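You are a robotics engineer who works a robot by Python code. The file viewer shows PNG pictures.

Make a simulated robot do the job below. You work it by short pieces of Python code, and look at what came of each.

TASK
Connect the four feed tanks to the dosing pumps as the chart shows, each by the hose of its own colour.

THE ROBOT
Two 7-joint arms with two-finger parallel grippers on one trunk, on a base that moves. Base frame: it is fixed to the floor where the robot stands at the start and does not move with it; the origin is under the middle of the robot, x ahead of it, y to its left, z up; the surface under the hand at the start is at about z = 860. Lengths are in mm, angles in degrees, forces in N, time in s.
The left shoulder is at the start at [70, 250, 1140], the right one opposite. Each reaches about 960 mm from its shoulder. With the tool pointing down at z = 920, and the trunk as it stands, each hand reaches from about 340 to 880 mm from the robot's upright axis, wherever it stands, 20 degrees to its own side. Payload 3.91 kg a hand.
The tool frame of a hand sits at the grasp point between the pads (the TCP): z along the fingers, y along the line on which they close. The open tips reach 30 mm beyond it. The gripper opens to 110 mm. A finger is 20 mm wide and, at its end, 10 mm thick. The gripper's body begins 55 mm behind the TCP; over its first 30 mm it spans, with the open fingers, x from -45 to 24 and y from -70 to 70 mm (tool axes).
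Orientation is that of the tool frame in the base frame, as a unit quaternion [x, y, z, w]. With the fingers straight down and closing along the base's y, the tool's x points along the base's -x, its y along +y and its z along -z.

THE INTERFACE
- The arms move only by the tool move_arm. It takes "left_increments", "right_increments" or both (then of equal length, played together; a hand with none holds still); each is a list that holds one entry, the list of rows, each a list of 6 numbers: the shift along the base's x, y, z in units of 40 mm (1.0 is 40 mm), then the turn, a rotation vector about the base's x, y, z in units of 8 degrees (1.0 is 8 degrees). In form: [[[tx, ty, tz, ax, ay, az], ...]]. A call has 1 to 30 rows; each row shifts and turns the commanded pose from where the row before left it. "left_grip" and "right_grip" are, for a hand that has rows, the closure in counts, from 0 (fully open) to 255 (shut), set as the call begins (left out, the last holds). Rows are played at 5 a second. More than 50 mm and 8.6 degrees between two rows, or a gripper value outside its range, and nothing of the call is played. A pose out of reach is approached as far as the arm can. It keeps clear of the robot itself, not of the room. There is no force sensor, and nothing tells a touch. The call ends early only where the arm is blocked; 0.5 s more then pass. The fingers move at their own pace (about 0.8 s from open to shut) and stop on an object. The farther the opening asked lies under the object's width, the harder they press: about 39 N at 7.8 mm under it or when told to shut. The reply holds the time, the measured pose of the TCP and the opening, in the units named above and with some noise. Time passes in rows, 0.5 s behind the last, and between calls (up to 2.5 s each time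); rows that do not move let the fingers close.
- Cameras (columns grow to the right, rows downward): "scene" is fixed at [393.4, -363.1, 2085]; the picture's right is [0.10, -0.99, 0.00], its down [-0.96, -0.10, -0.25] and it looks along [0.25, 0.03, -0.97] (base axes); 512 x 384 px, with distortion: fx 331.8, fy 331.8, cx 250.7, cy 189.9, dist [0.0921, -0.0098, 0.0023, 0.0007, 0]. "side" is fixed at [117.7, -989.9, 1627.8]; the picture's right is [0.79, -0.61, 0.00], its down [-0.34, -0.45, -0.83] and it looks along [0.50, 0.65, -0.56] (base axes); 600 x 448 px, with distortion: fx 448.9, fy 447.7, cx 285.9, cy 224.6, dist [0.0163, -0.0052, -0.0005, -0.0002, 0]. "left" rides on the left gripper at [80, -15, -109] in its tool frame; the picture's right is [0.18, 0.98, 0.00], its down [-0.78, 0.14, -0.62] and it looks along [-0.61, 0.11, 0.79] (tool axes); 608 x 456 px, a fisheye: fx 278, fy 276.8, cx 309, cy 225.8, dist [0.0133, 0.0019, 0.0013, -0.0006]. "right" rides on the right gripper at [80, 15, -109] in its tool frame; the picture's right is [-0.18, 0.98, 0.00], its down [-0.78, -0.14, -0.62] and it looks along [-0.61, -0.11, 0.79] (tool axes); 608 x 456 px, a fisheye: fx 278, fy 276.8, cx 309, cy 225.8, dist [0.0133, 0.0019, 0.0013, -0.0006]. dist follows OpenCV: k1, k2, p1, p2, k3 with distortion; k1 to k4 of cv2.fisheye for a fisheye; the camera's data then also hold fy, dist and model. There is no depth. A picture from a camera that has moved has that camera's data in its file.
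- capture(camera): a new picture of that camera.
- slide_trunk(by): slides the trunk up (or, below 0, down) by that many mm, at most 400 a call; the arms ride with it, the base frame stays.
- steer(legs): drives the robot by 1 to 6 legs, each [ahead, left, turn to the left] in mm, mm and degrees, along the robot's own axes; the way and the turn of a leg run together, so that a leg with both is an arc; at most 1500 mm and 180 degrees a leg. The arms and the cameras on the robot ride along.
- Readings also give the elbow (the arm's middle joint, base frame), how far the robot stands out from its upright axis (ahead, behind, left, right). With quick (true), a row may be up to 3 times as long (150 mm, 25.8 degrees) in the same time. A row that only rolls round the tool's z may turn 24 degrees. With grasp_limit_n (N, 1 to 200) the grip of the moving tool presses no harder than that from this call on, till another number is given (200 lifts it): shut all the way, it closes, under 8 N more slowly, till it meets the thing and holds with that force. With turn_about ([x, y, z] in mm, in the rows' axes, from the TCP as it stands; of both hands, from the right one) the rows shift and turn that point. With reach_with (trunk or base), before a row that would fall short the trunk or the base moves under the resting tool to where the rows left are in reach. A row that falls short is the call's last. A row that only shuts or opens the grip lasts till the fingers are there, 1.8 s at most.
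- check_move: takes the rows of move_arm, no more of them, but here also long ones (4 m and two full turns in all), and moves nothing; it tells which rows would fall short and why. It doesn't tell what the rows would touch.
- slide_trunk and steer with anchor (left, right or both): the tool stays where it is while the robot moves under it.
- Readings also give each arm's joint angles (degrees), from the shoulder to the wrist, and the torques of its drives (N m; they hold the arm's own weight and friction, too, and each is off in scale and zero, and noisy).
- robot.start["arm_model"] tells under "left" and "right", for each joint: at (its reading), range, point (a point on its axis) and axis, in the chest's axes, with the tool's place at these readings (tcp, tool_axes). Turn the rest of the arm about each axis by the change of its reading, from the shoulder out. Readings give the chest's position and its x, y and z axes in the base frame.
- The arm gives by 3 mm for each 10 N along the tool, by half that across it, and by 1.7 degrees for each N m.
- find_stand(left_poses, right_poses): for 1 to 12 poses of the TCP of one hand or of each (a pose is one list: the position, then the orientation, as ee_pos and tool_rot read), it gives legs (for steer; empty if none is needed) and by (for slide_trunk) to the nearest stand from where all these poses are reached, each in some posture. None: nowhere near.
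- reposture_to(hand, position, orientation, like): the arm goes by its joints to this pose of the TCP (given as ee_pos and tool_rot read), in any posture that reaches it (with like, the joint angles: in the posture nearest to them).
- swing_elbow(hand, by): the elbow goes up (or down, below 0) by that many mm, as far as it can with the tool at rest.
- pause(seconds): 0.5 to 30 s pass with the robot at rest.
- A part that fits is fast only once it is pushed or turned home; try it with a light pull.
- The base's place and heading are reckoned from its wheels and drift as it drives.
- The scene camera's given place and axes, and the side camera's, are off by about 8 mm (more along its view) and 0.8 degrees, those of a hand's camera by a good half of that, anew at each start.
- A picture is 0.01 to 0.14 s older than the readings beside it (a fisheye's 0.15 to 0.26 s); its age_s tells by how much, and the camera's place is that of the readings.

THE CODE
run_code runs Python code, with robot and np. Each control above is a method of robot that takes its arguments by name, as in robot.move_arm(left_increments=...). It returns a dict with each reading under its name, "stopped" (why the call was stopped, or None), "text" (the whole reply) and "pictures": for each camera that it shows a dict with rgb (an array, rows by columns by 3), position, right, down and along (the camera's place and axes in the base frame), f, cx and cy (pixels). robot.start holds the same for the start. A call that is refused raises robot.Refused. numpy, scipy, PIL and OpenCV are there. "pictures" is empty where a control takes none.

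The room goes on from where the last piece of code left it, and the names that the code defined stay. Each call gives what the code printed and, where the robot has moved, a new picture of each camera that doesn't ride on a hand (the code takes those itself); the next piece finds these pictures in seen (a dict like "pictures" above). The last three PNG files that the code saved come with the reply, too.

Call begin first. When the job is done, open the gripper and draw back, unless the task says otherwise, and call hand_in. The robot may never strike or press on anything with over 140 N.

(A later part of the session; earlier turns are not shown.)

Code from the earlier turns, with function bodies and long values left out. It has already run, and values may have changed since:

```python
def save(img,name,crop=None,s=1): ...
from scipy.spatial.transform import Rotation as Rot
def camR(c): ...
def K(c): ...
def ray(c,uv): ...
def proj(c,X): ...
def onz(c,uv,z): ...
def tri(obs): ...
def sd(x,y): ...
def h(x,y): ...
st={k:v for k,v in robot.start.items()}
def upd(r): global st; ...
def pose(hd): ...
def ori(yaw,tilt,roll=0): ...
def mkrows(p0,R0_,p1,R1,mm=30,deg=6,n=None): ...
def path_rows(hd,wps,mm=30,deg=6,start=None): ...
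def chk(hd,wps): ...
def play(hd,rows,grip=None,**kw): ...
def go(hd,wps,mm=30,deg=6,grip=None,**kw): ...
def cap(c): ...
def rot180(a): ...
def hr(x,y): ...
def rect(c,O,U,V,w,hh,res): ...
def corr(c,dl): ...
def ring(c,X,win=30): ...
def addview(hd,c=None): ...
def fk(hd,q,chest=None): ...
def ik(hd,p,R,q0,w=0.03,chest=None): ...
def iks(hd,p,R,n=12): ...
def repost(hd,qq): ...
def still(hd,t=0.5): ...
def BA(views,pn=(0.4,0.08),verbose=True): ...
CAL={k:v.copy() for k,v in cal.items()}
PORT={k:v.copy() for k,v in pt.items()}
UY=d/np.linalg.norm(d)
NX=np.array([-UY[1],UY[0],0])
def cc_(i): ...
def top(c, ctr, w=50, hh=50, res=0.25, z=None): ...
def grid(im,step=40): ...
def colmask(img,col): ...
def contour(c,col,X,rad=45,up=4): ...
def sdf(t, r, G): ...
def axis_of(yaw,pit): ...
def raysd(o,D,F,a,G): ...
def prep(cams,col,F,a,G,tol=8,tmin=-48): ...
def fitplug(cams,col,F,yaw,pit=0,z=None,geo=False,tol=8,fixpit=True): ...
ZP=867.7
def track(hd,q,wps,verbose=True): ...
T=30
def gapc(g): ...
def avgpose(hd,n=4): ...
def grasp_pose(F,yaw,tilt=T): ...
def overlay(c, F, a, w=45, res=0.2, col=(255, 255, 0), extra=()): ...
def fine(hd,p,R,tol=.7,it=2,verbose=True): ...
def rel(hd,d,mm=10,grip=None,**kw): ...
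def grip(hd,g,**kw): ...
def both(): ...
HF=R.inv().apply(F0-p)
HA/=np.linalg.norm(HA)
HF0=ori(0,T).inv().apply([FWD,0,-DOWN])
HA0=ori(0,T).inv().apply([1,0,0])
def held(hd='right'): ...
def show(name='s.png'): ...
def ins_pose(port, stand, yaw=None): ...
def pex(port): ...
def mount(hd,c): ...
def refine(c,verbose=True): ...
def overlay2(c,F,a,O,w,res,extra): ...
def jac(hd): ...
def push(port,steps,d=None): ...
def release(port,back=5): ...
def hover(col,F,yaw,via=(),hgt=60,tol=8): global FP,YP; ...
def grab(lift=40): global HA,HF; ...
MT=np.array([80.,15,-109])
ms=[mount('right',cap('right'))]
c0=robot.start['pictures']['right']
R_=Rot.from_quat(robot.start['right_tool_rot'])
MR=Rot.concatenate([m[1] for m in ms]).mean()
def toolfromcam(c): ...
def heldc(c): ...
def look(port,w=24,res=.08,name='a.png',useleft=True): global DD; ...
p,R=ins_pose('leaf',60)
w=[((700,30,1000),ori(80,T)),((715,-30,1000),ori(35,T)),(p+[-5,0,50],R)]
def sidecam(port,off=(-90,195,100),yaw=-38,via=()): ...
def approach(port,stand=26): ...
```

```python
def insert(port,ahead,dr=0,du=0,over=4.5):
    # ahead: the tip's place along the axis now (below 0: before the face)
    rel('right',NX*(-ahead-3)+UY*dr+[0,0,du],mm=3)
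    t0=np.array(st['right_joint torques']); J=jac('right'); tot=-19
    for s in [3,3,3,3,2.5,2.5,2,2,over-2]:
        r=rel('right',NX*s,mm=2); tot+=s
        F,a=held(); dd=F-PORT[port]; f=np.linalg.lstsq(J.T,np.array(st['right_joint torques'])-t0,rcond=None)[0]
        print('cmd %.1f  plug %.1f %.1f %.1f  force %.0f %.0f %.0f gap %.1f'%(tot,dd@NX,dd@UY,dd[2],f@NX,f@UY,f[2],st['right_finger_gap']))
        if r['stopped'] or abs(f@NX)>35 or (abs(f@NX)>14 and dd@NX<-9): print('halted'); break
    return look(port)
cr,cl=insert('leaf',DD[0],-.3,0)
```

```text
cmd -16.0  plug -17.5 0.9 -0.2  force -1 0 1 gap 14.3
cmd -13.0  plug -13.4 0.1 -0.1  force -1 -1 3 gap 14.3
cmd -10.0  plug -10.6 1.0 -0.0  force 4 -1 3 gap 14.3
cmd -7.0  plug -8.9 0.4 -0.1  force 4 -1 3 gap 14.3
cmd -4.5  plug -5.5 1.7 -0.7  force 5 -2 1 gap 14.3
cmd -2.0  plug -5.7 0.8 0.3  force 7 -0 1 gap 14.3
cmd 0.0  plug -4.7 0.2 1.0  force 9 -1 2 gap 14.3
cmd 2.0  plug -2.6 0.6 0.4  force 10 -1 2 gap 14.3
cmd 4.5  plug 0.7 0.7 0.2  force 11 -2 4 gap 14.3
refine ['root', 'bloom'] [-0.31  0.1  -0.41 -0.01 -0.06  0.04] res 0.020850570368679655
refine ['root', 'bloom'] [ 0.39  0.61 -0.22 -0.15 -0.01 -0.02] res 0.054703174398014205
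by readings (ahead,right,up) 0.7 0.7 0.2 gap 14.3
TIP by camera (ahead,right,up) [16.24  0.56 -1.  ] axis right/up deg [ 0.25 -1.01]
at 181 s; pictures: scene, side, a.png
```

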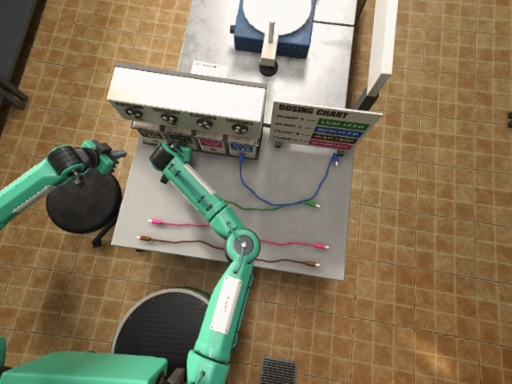

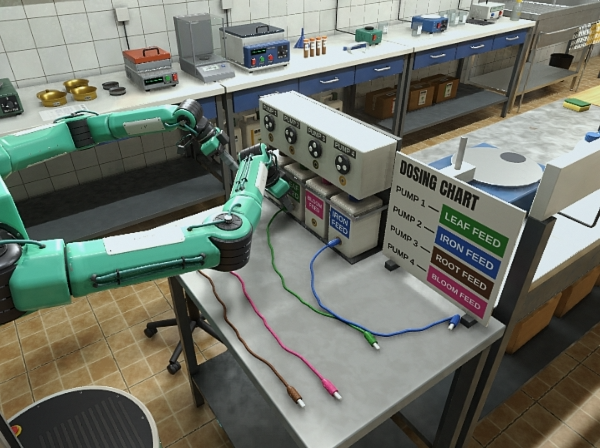

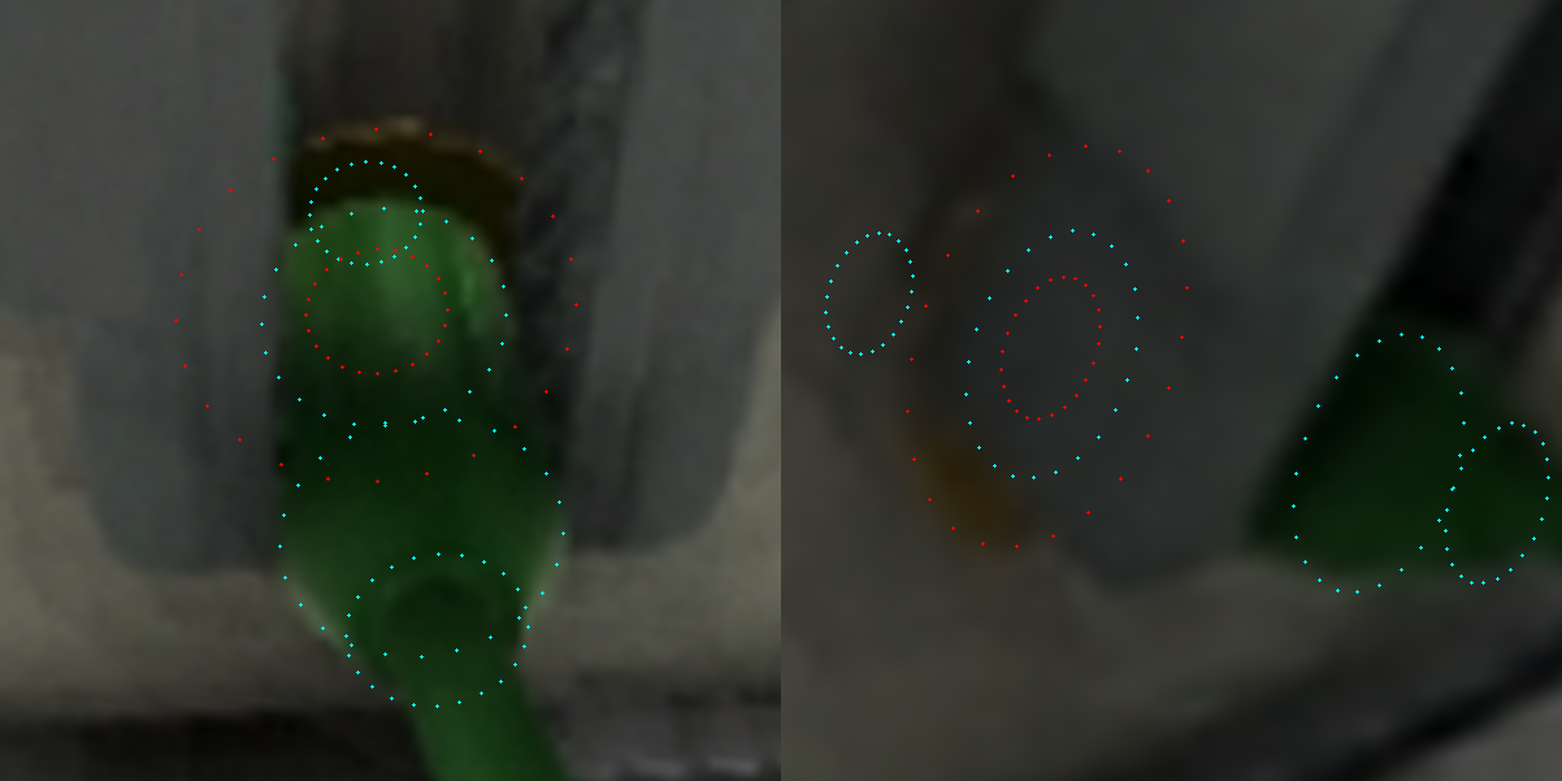

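```python
push('leaf',[2,-3,-3.5,-2,-1.5])
F,a=held()
if (F-PORT['leaf'])@NX>-2:
    cr,cl=release('leaf',back=4); show()
```

```text
cmd 2.0  plug 0.8 0.7 0.3  force 3 2 1 gap 14.3
cmd -1.0  plug 0.8 0.6 0.2  force -4 2 -1 gap 14.3
cmd -4.5  plug 0.7 0.7 0.2  force -15 4 0 gap 14.3
cmd -6.5  plug -0.3 1.2 -0.1  force -19 5 -2 gap 14.3
cmd -8.0  plug -0.3 1.2 -0.1  force -24 5 -1 gap 14.3
gap 31.2
refine ['root', 'bloom', 'p4'] [ 0.48  0.8  -0.57 -0.07  0.02  0.02] res 0.04325265913476528
refine ['root', 'bloom'] [ 0.4   0.6  -0.22 -0.16 -0.01 -0.03] res 0.054573641847127874
at 188 s; pictures: scene, side, a.png, s.png
```

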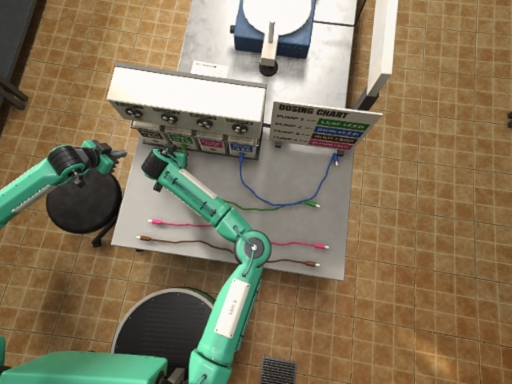

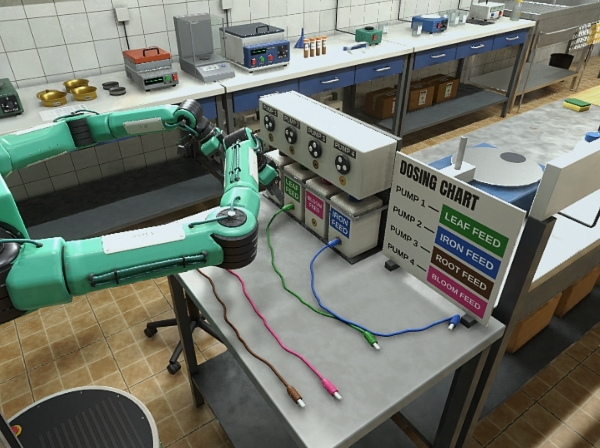

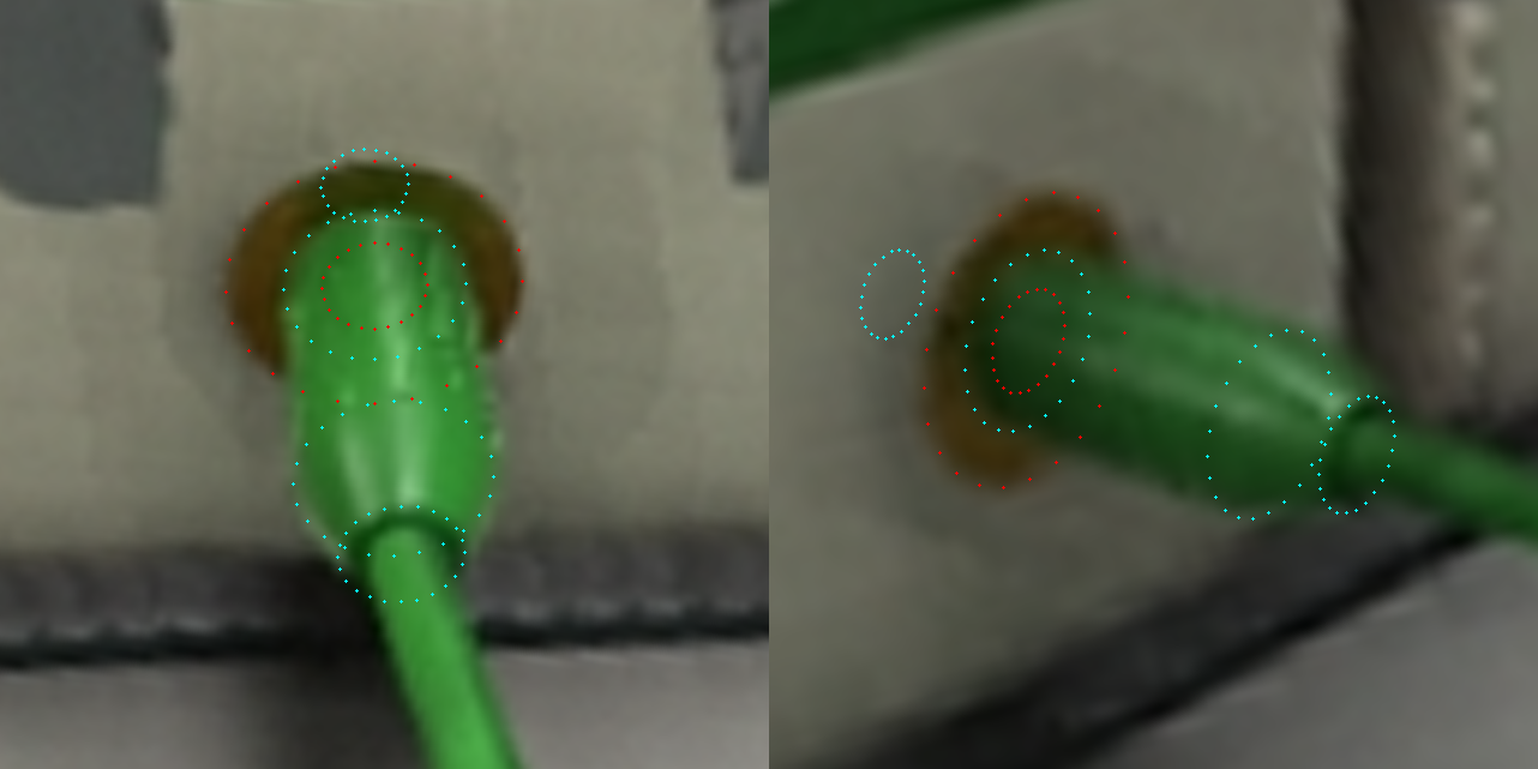

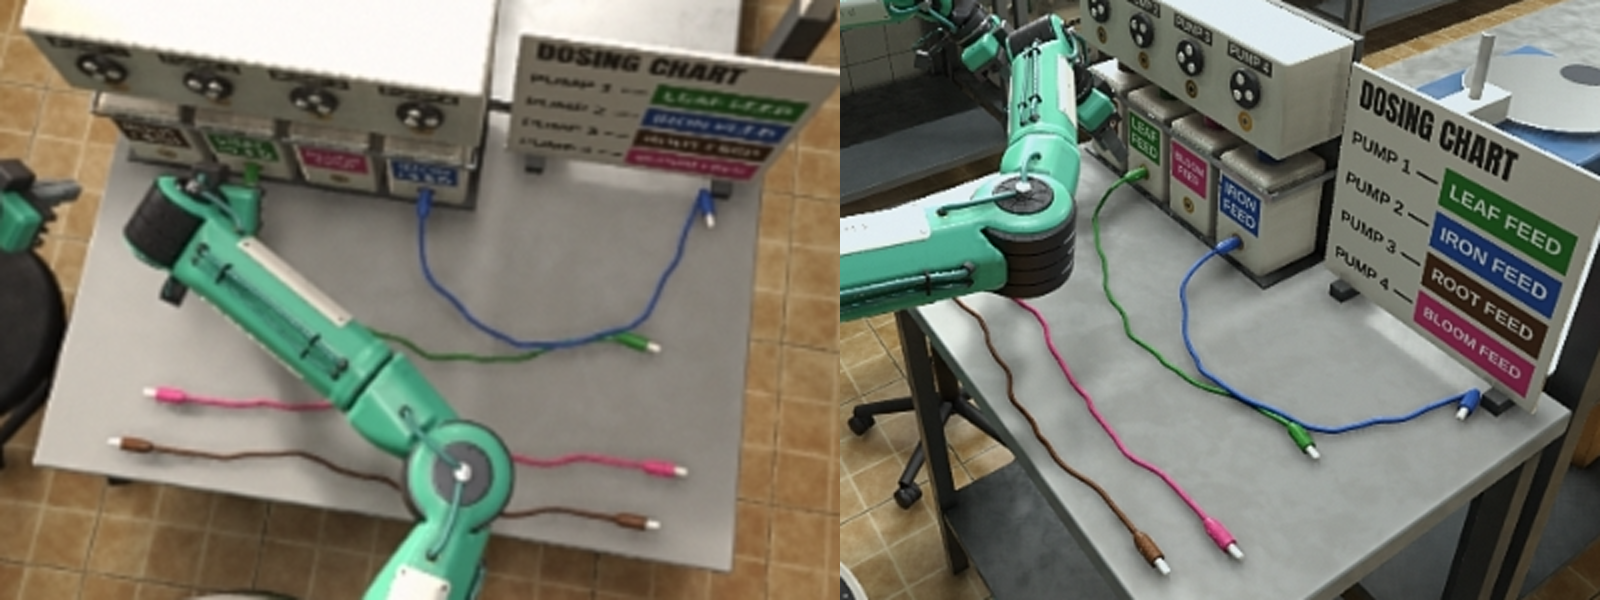

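```python
go('left',[((660,230,1100),ori(-38,35))])
hover('pink',(543,14,ZP),88,via=[((680,-60,1020),ori(15,T)),((580,-30,1000),ori(70,T))],tol=14)
```

```text
left at [ 661.2  234.4 1100.9] err [1.2 4.4 0.9] rot err [-0.29  0.15 -0.15] gap 0.0
right at [540.9 -12.1 952.1] err [-1.12  1.88  0.1 ] rot err [0.03 0.37 0.  ] gap 30.7
[546.7   13.04 867.7   86.07  -0.  ] 0.2616906575927669 [142] [77.2, 33.4, -77.6, 108.2, 89.4, -69.4, -15.7]
at 194 s; pictures: scene, side, a.png, b.png
```

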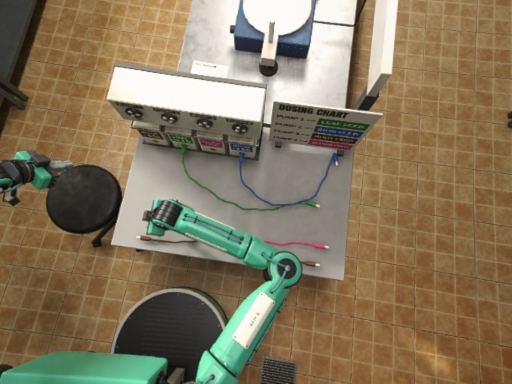

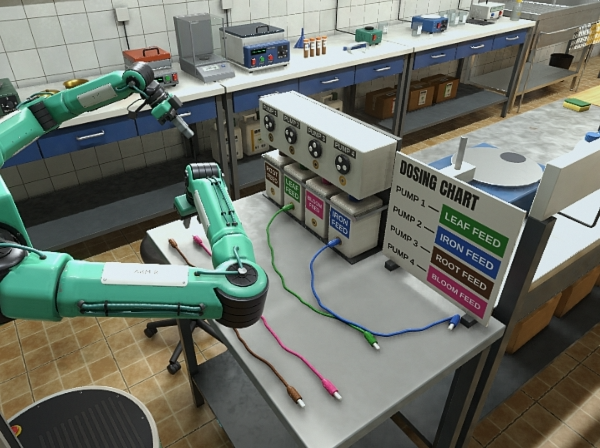

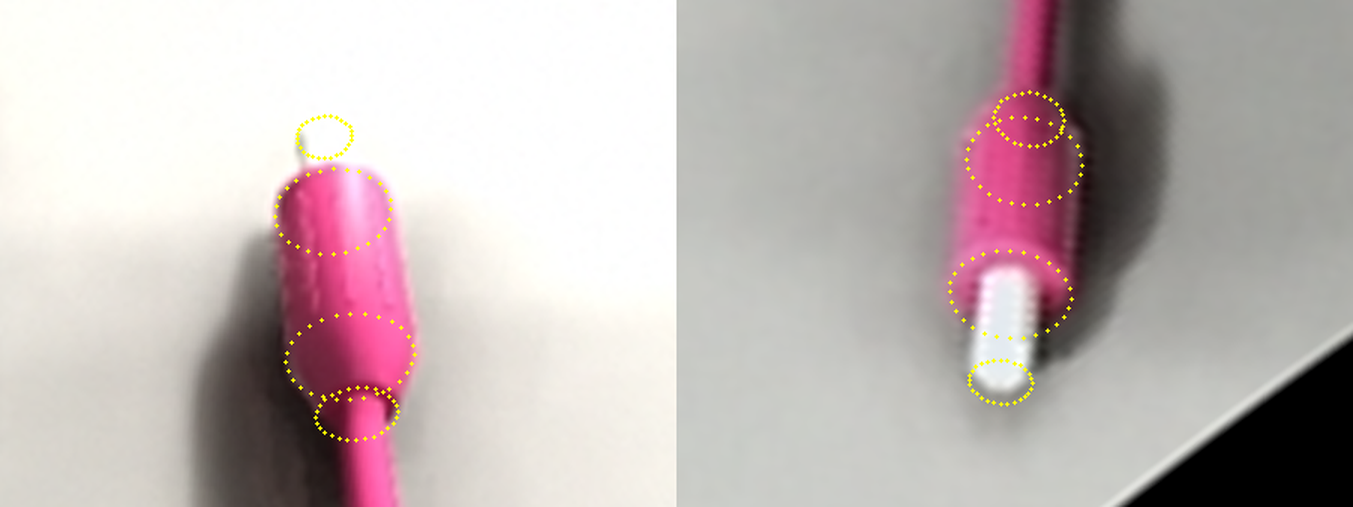

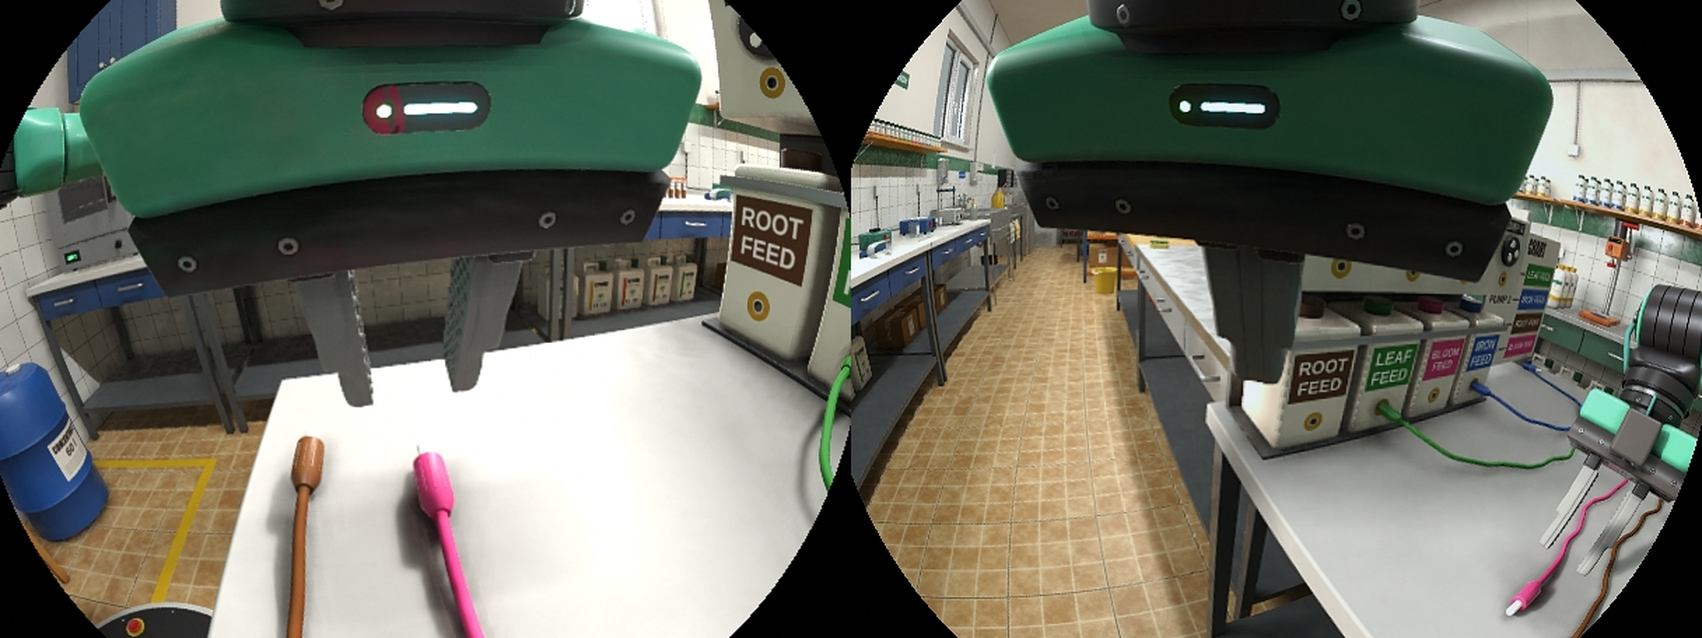

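```python
cr,cl=both()
Fb=onz(cr,(607-310/1.4,455-447/1.4),ZP); xb,e,n=fitplug([cr],'brown',Fb,88,z=ZP,tol=10); print(xb[:5],e,n)
FP=FP+axis_of(YP,0)*.5
grab(); HF[1]=0
p,R=ins_pose('bloom',60)
w=[((600,-20,1010),ori(80,T)),((700,-110,1010),ori(40,T)),(p+[-5,0,50],R)]
print(chk('right',w))
go('right',w,mm=20,deg=5); still('right'); show()
```

```text
[484.1   45.17 867.7   86.31  -0.  ] 0.391864703680076 [116]
right at [547.5 -16.2 907.2] err [ 2.68 -1.8   0.2 ] rot err [-0.08  0.06  0.25] gap 30.7
  fine right [544.7 -14.1 906.8] left over [ 0.12 -0.3   0.2 ] [-0.36 -0.1   0.24] it 1
  fine right [545.1 -13.5 893. ] left over [-0.28 -0.9  -1.  ] [ 0.17  0.37 -0.3 ] it 2
gap 14.3
HF [-11.5   0.5  35.1]
gap 14.3
every row is in reach
right at [ 737.4 -176.7  975.6] err [-1.6  -1.17 -0.84] rot err [-0.44 -0.14 -0.11] gap 14.3
at 211 s; pictures: scene, side, a.png, s.png
```

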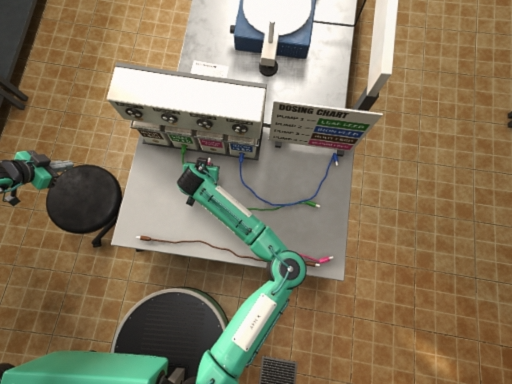

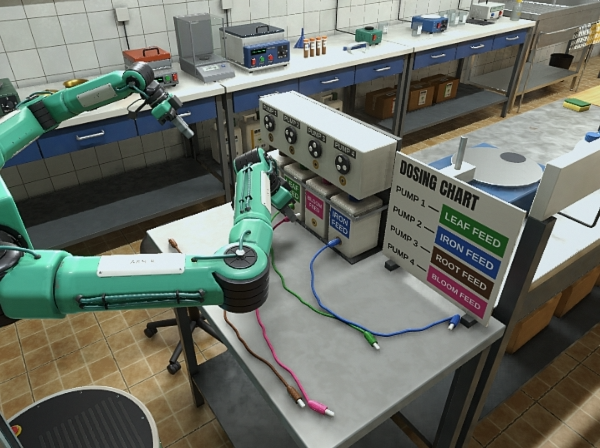

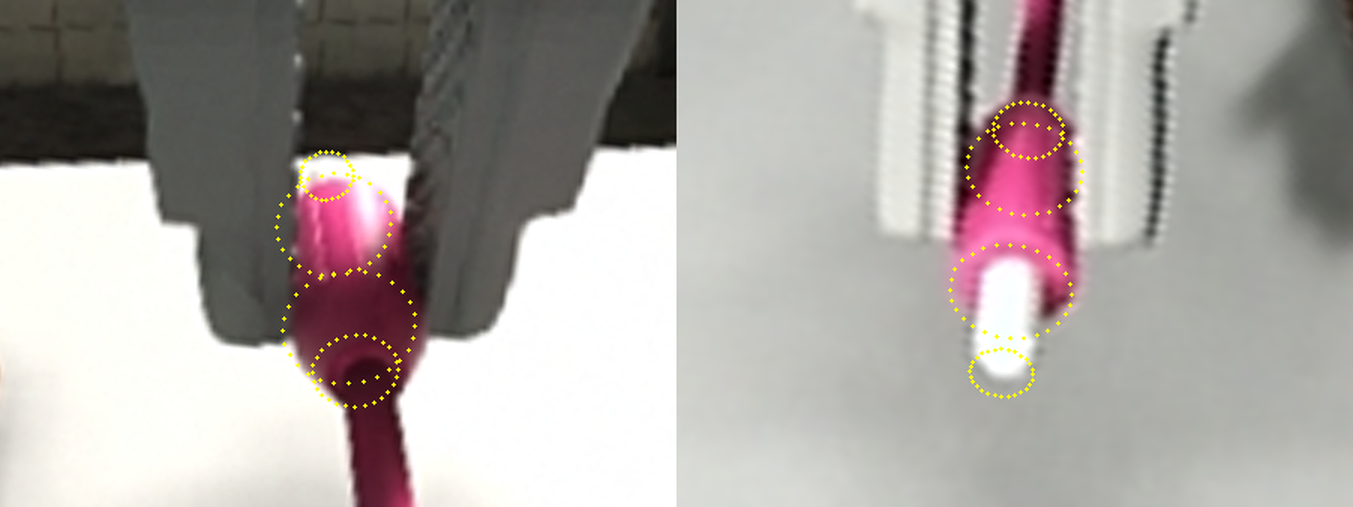

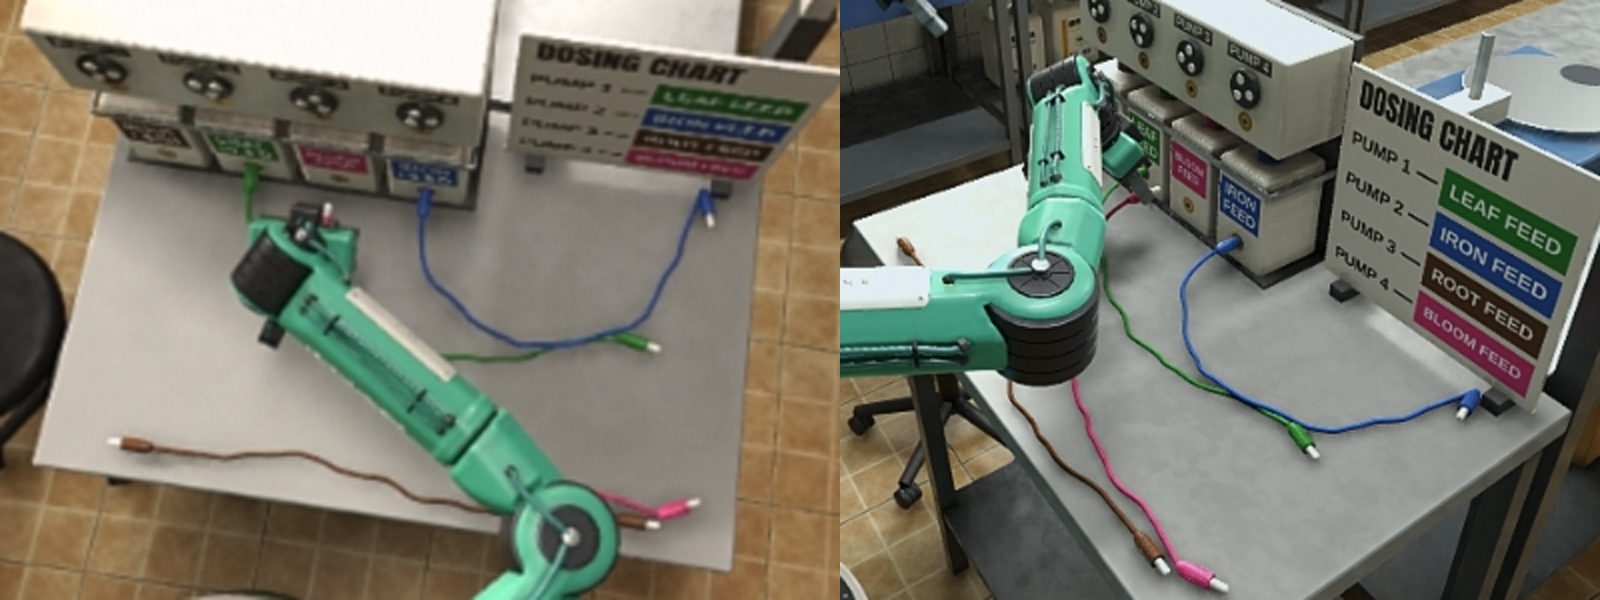

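```python
approach('bloom'); sidecam('bloom',via=[((700,120,1050),ori(-38,35))])
cr,cl=look('bloom'); show()
```

```text
right at [ 761.3 -175.8  928.2] err [-1.66  0.91  1.76] rot err [0.01 0.09 0.01] gap 14.3
left at [ 741.3   14.7 1000.9] err [-0.04  0.67 -0.89] rot err [ 0.16  0.34 -0.19] gap 0.0
refine ['root'] [-0.13 -0.09  0.16  0.01 -0.05 -0.02] res 0.009684926128784355
refine ['root', 'bloom'] [ 0.97  0.42 -1.07 -0.05  0.11  0.06] res 0.10001684081589703
by readings (ahead,right,up) -23.6 0.4 -0.2 gap 14.3
TIP by camera (ahead,right,up) [-8.79  2.24 -1.07] axis right/up deg [ 0.13 -0.04]
at 217 s; pictures: scene, side, a.png, s.png
```

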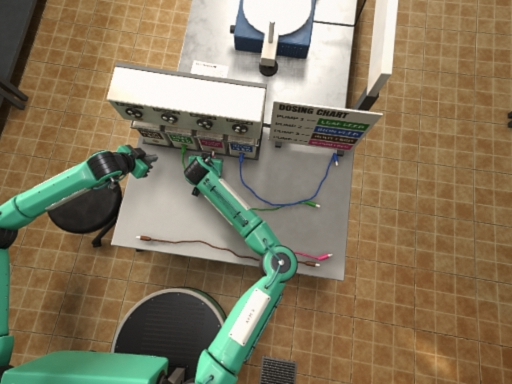

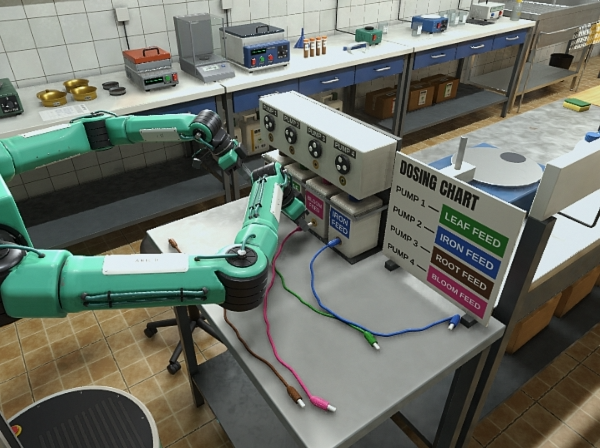

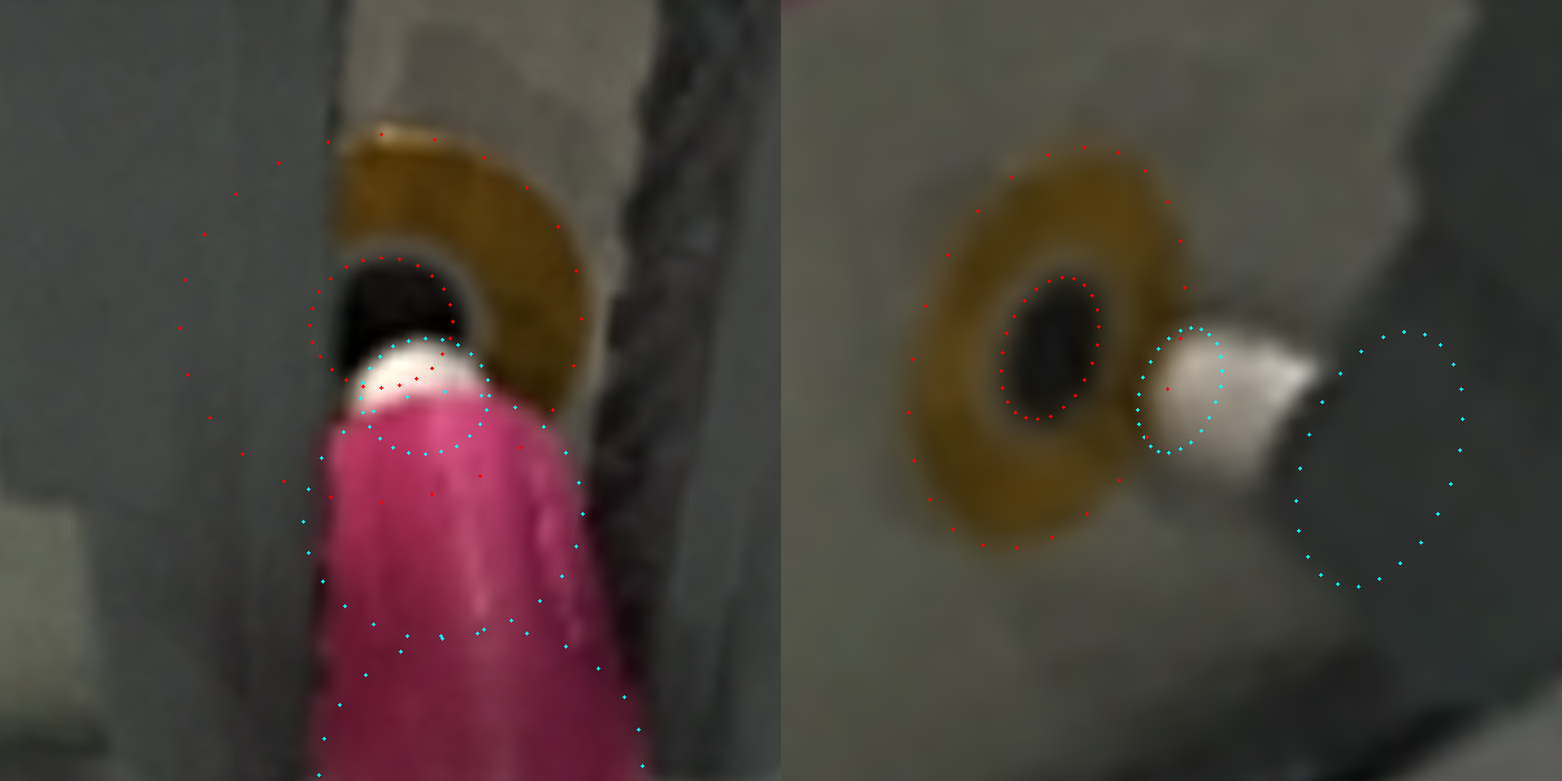

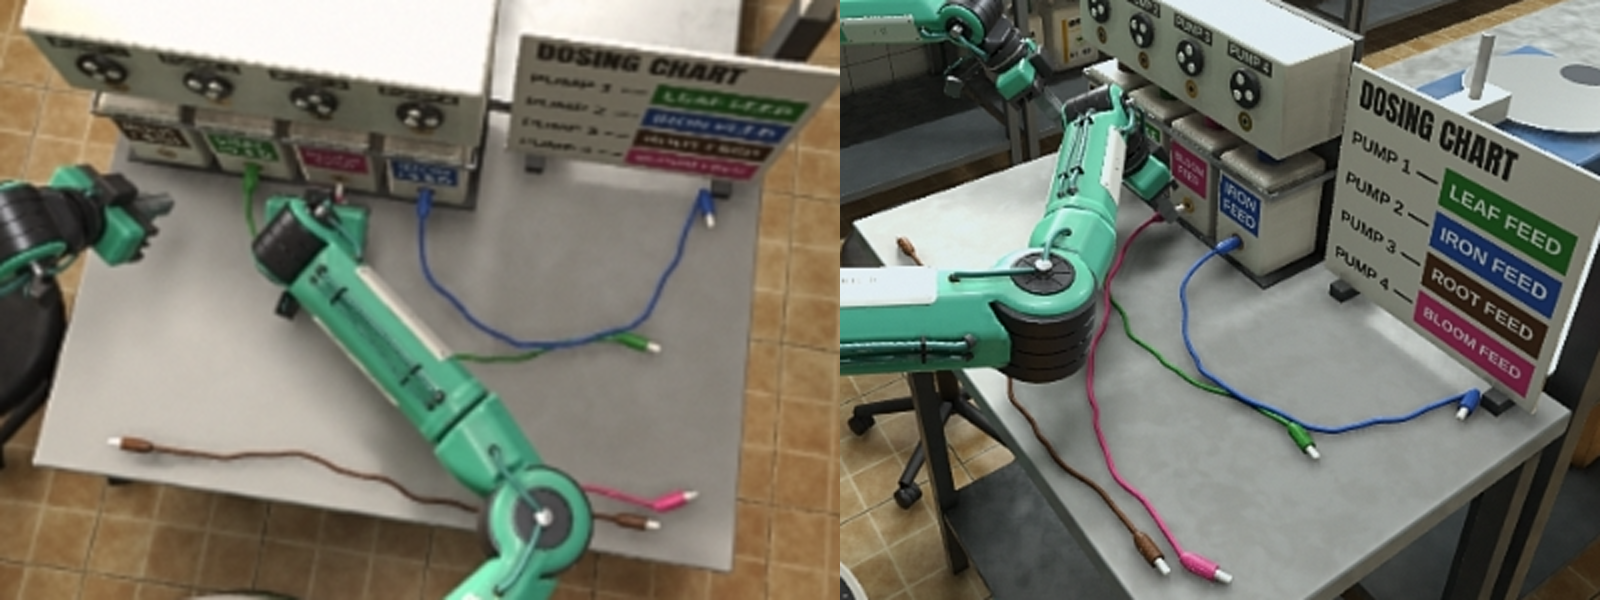

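```python
cr,cl=insert('bloom',DD[0]-.7,-1.2,1.0)
```

```text
cmd -16.0  plug -15.0 -2.0 1.4  force 1 -0 -0 gap 14.3
cmd -13.0  plug -12.1 -1.2 -1.1  force 3 -3 1 gap 14.3
cmd -10.0  plug -9.8 0.5 0.8  force 4 -4 0 gap 14.3
cmd -7.0  plug -6.5 1.3 -0.0  force 2 -3 3 gap 14.3
cmd -4.5  plug -4.8 -0.0 -0.4  force 5 -3 3 gap 14.3
cmd -2.0  plug -2.9 0.5 0.3  force 9 -4 1 gap 14.3
cmd 0.0  plug -3.4 -0.6 -0.4  force 11 -5 2 gap 14.3
cmd 2.0  plug -0.8 0.1 -0.9  force 9 -5 -1 gap 14.3
cmd 4.5  plug 1.7 1.5 0.3  force 12 -6 1 gap 14.3
refine ['root'] [-0.21 -0.1   0.3   0.   -0.08 -0.03] res 0.015513809028107062
refine ['root'] [ 0.34 -0.03 -0.13  0.01  0.08  0.01] res 0.015845267234624316
by readings (ahead,right,up) 1.7 1.5 0.3 gap 14.3
TIP by camera (ahead,right,up) [16.99  0.97 -0.39] axis right/up deg [ 0.45 -0.54]
at 226 s; pictures: scene, side, a.png
```

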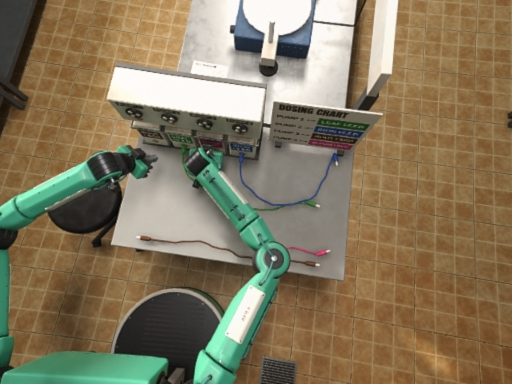

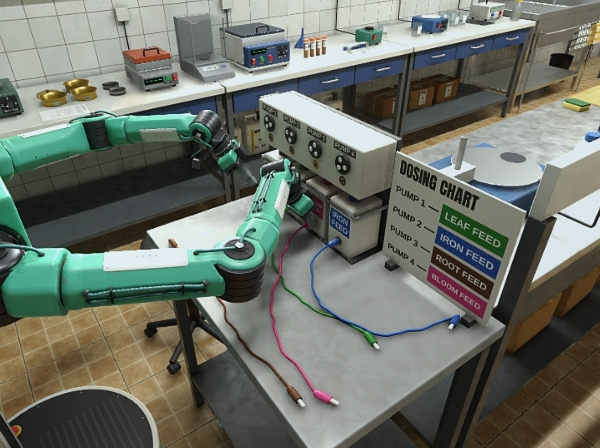

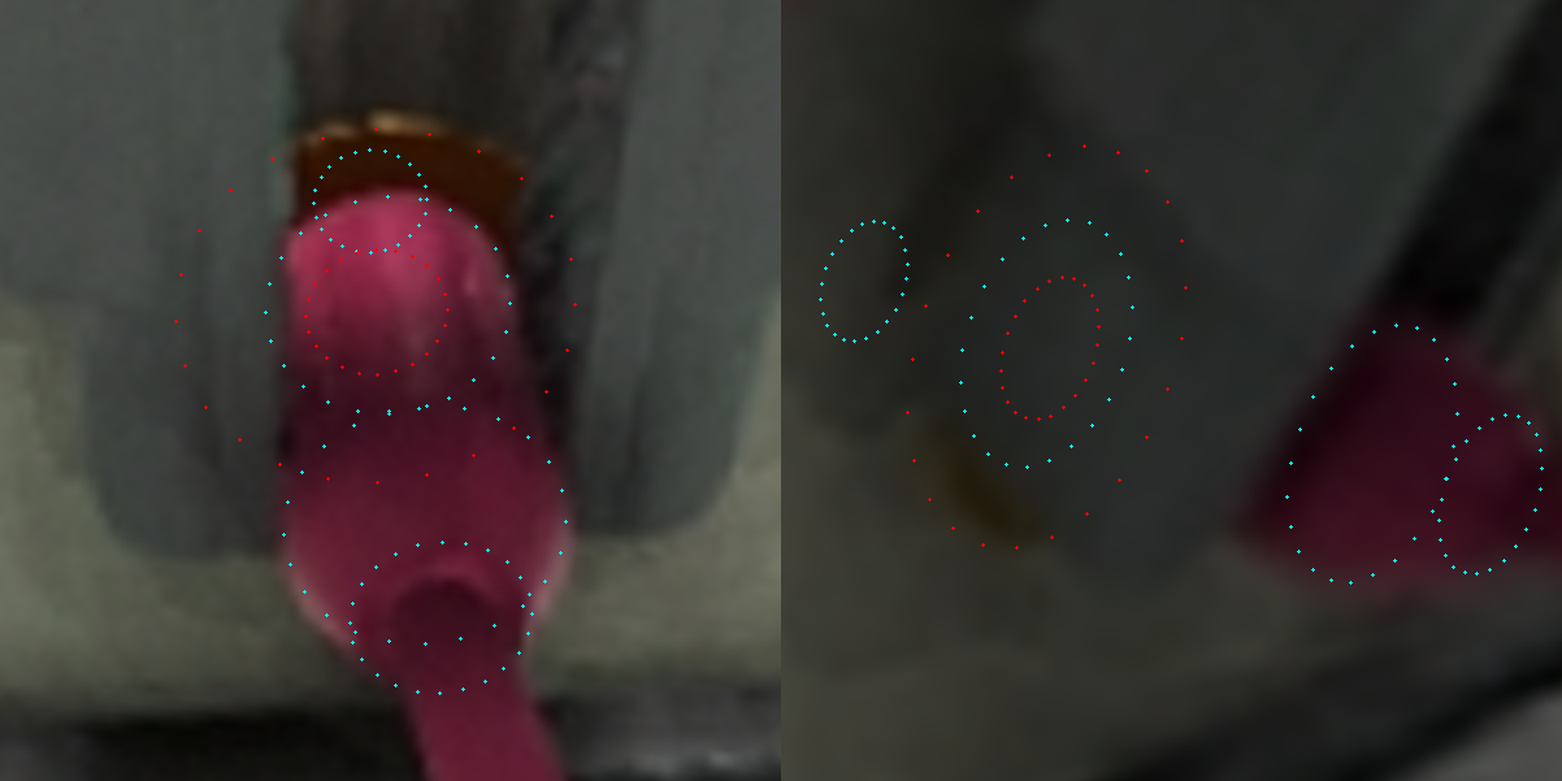

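```python
def finish(port):
    push(port,[2,-3,-3.5,-2,-1.5])
    F,a=held()
    if (F-PORT[port])@NX>-2:
        cr,cl=release(port,back=4); show()
    else: print('did not hold')
finish('bloom')
```

```text
cmd 2.0  plug 1.7 1.4 0.3  force 5 1 1 gap 14.3
cmd -1.0  plug 1.7 1.4 0.3  force -4 3 -0 gap 14.3
cmd -4.5  plug 1.7 1.4 0.2  force -14 2 -2 gap 14.3
cmd -6.5  plug 1.7 1.4 0.1  force -20 2 -1 gap 14.3
cmd -8.0  plug 0.3 0.1 -0.6  force -22 3 -1 gap 14.3
gap 31.4
refine ['root'] [-0.45 -0.39  0.34  0.04 -0.13 -0.1 ] res 0.028812761462290837
refine ['root'] [ 0.84  0.17 -0.25 -0.02  0.18  0.05] res 0.03819528972735498
at 232 s; pictures: scene, side, a.png, s.png
```

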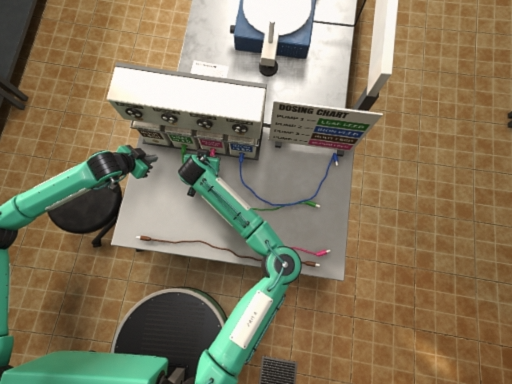

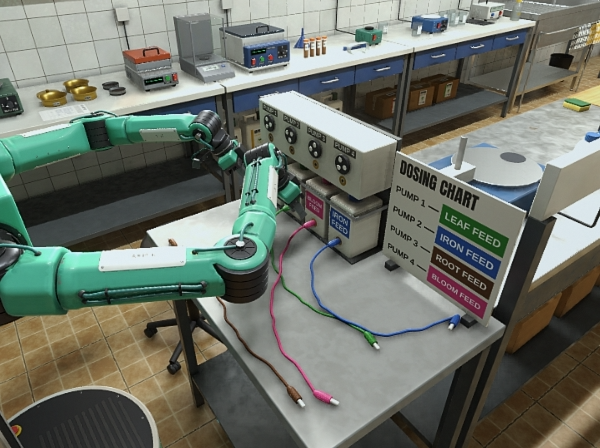

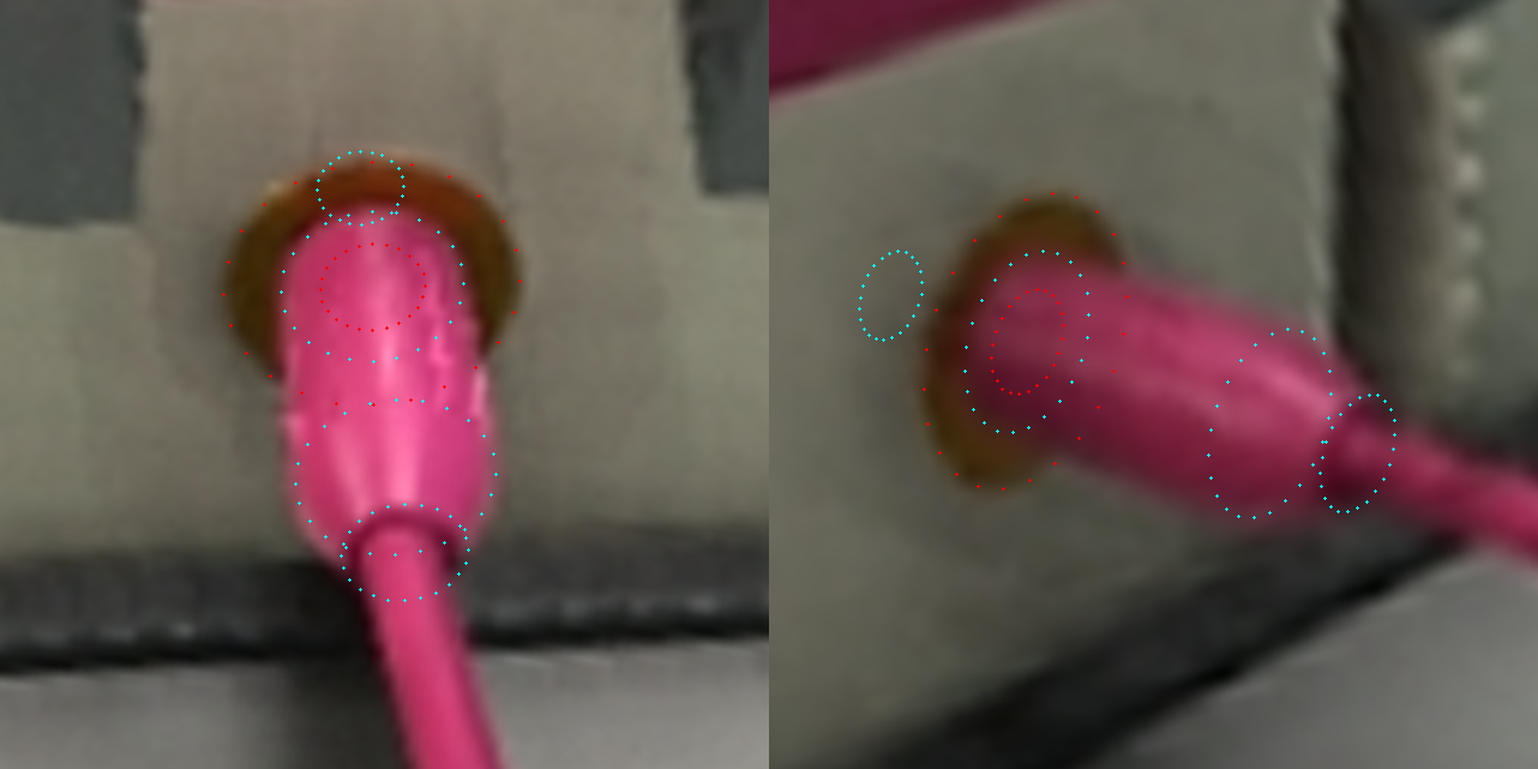

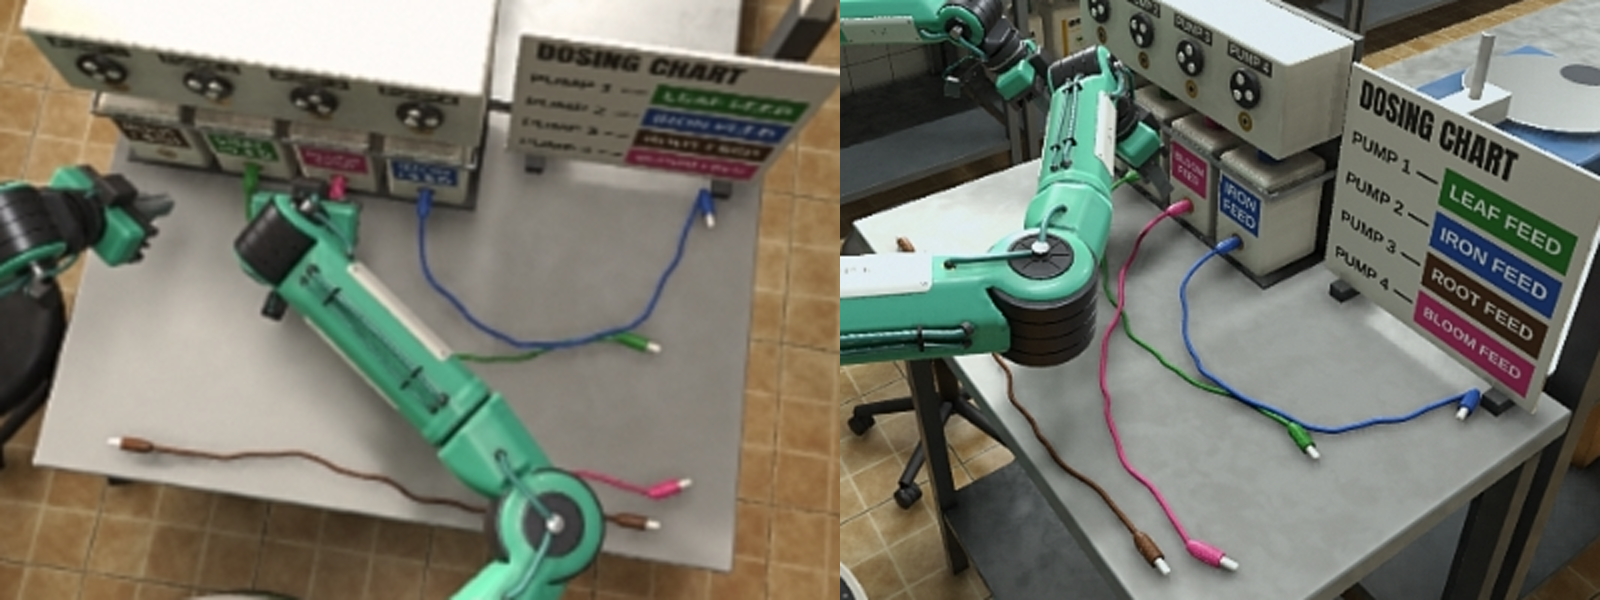

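```python
go('left',[((700,130,1060),ori(-38,35)),((660,300,1100),ori(-38,35))])
hover('brown',xb[:3],xb[3],via=[((680,-150,1020),ori(15,T)),((540,-20,1000),ori(70,T))])
```

```text
left at [ 664.4  270.3 1096.4] err [  4.4 -29.7  -3.6] rot err [ 0.11 -0.3   0.87] gap 0.0
right at [482.6  16.4 954.6] err [ 0.3  -0.83  2.6 ] rot err [ 0.1   0.16 -0.38] gap 30.3
[484.87  43.44 867.7   85.83  -0.  ] 0.6370821533948576 [131] [80.3, 31.9, -81.6, 117.1, 85.1, -66.3, -2.0]
at 241 s; pictures: scene, side, a.png, b.png
```

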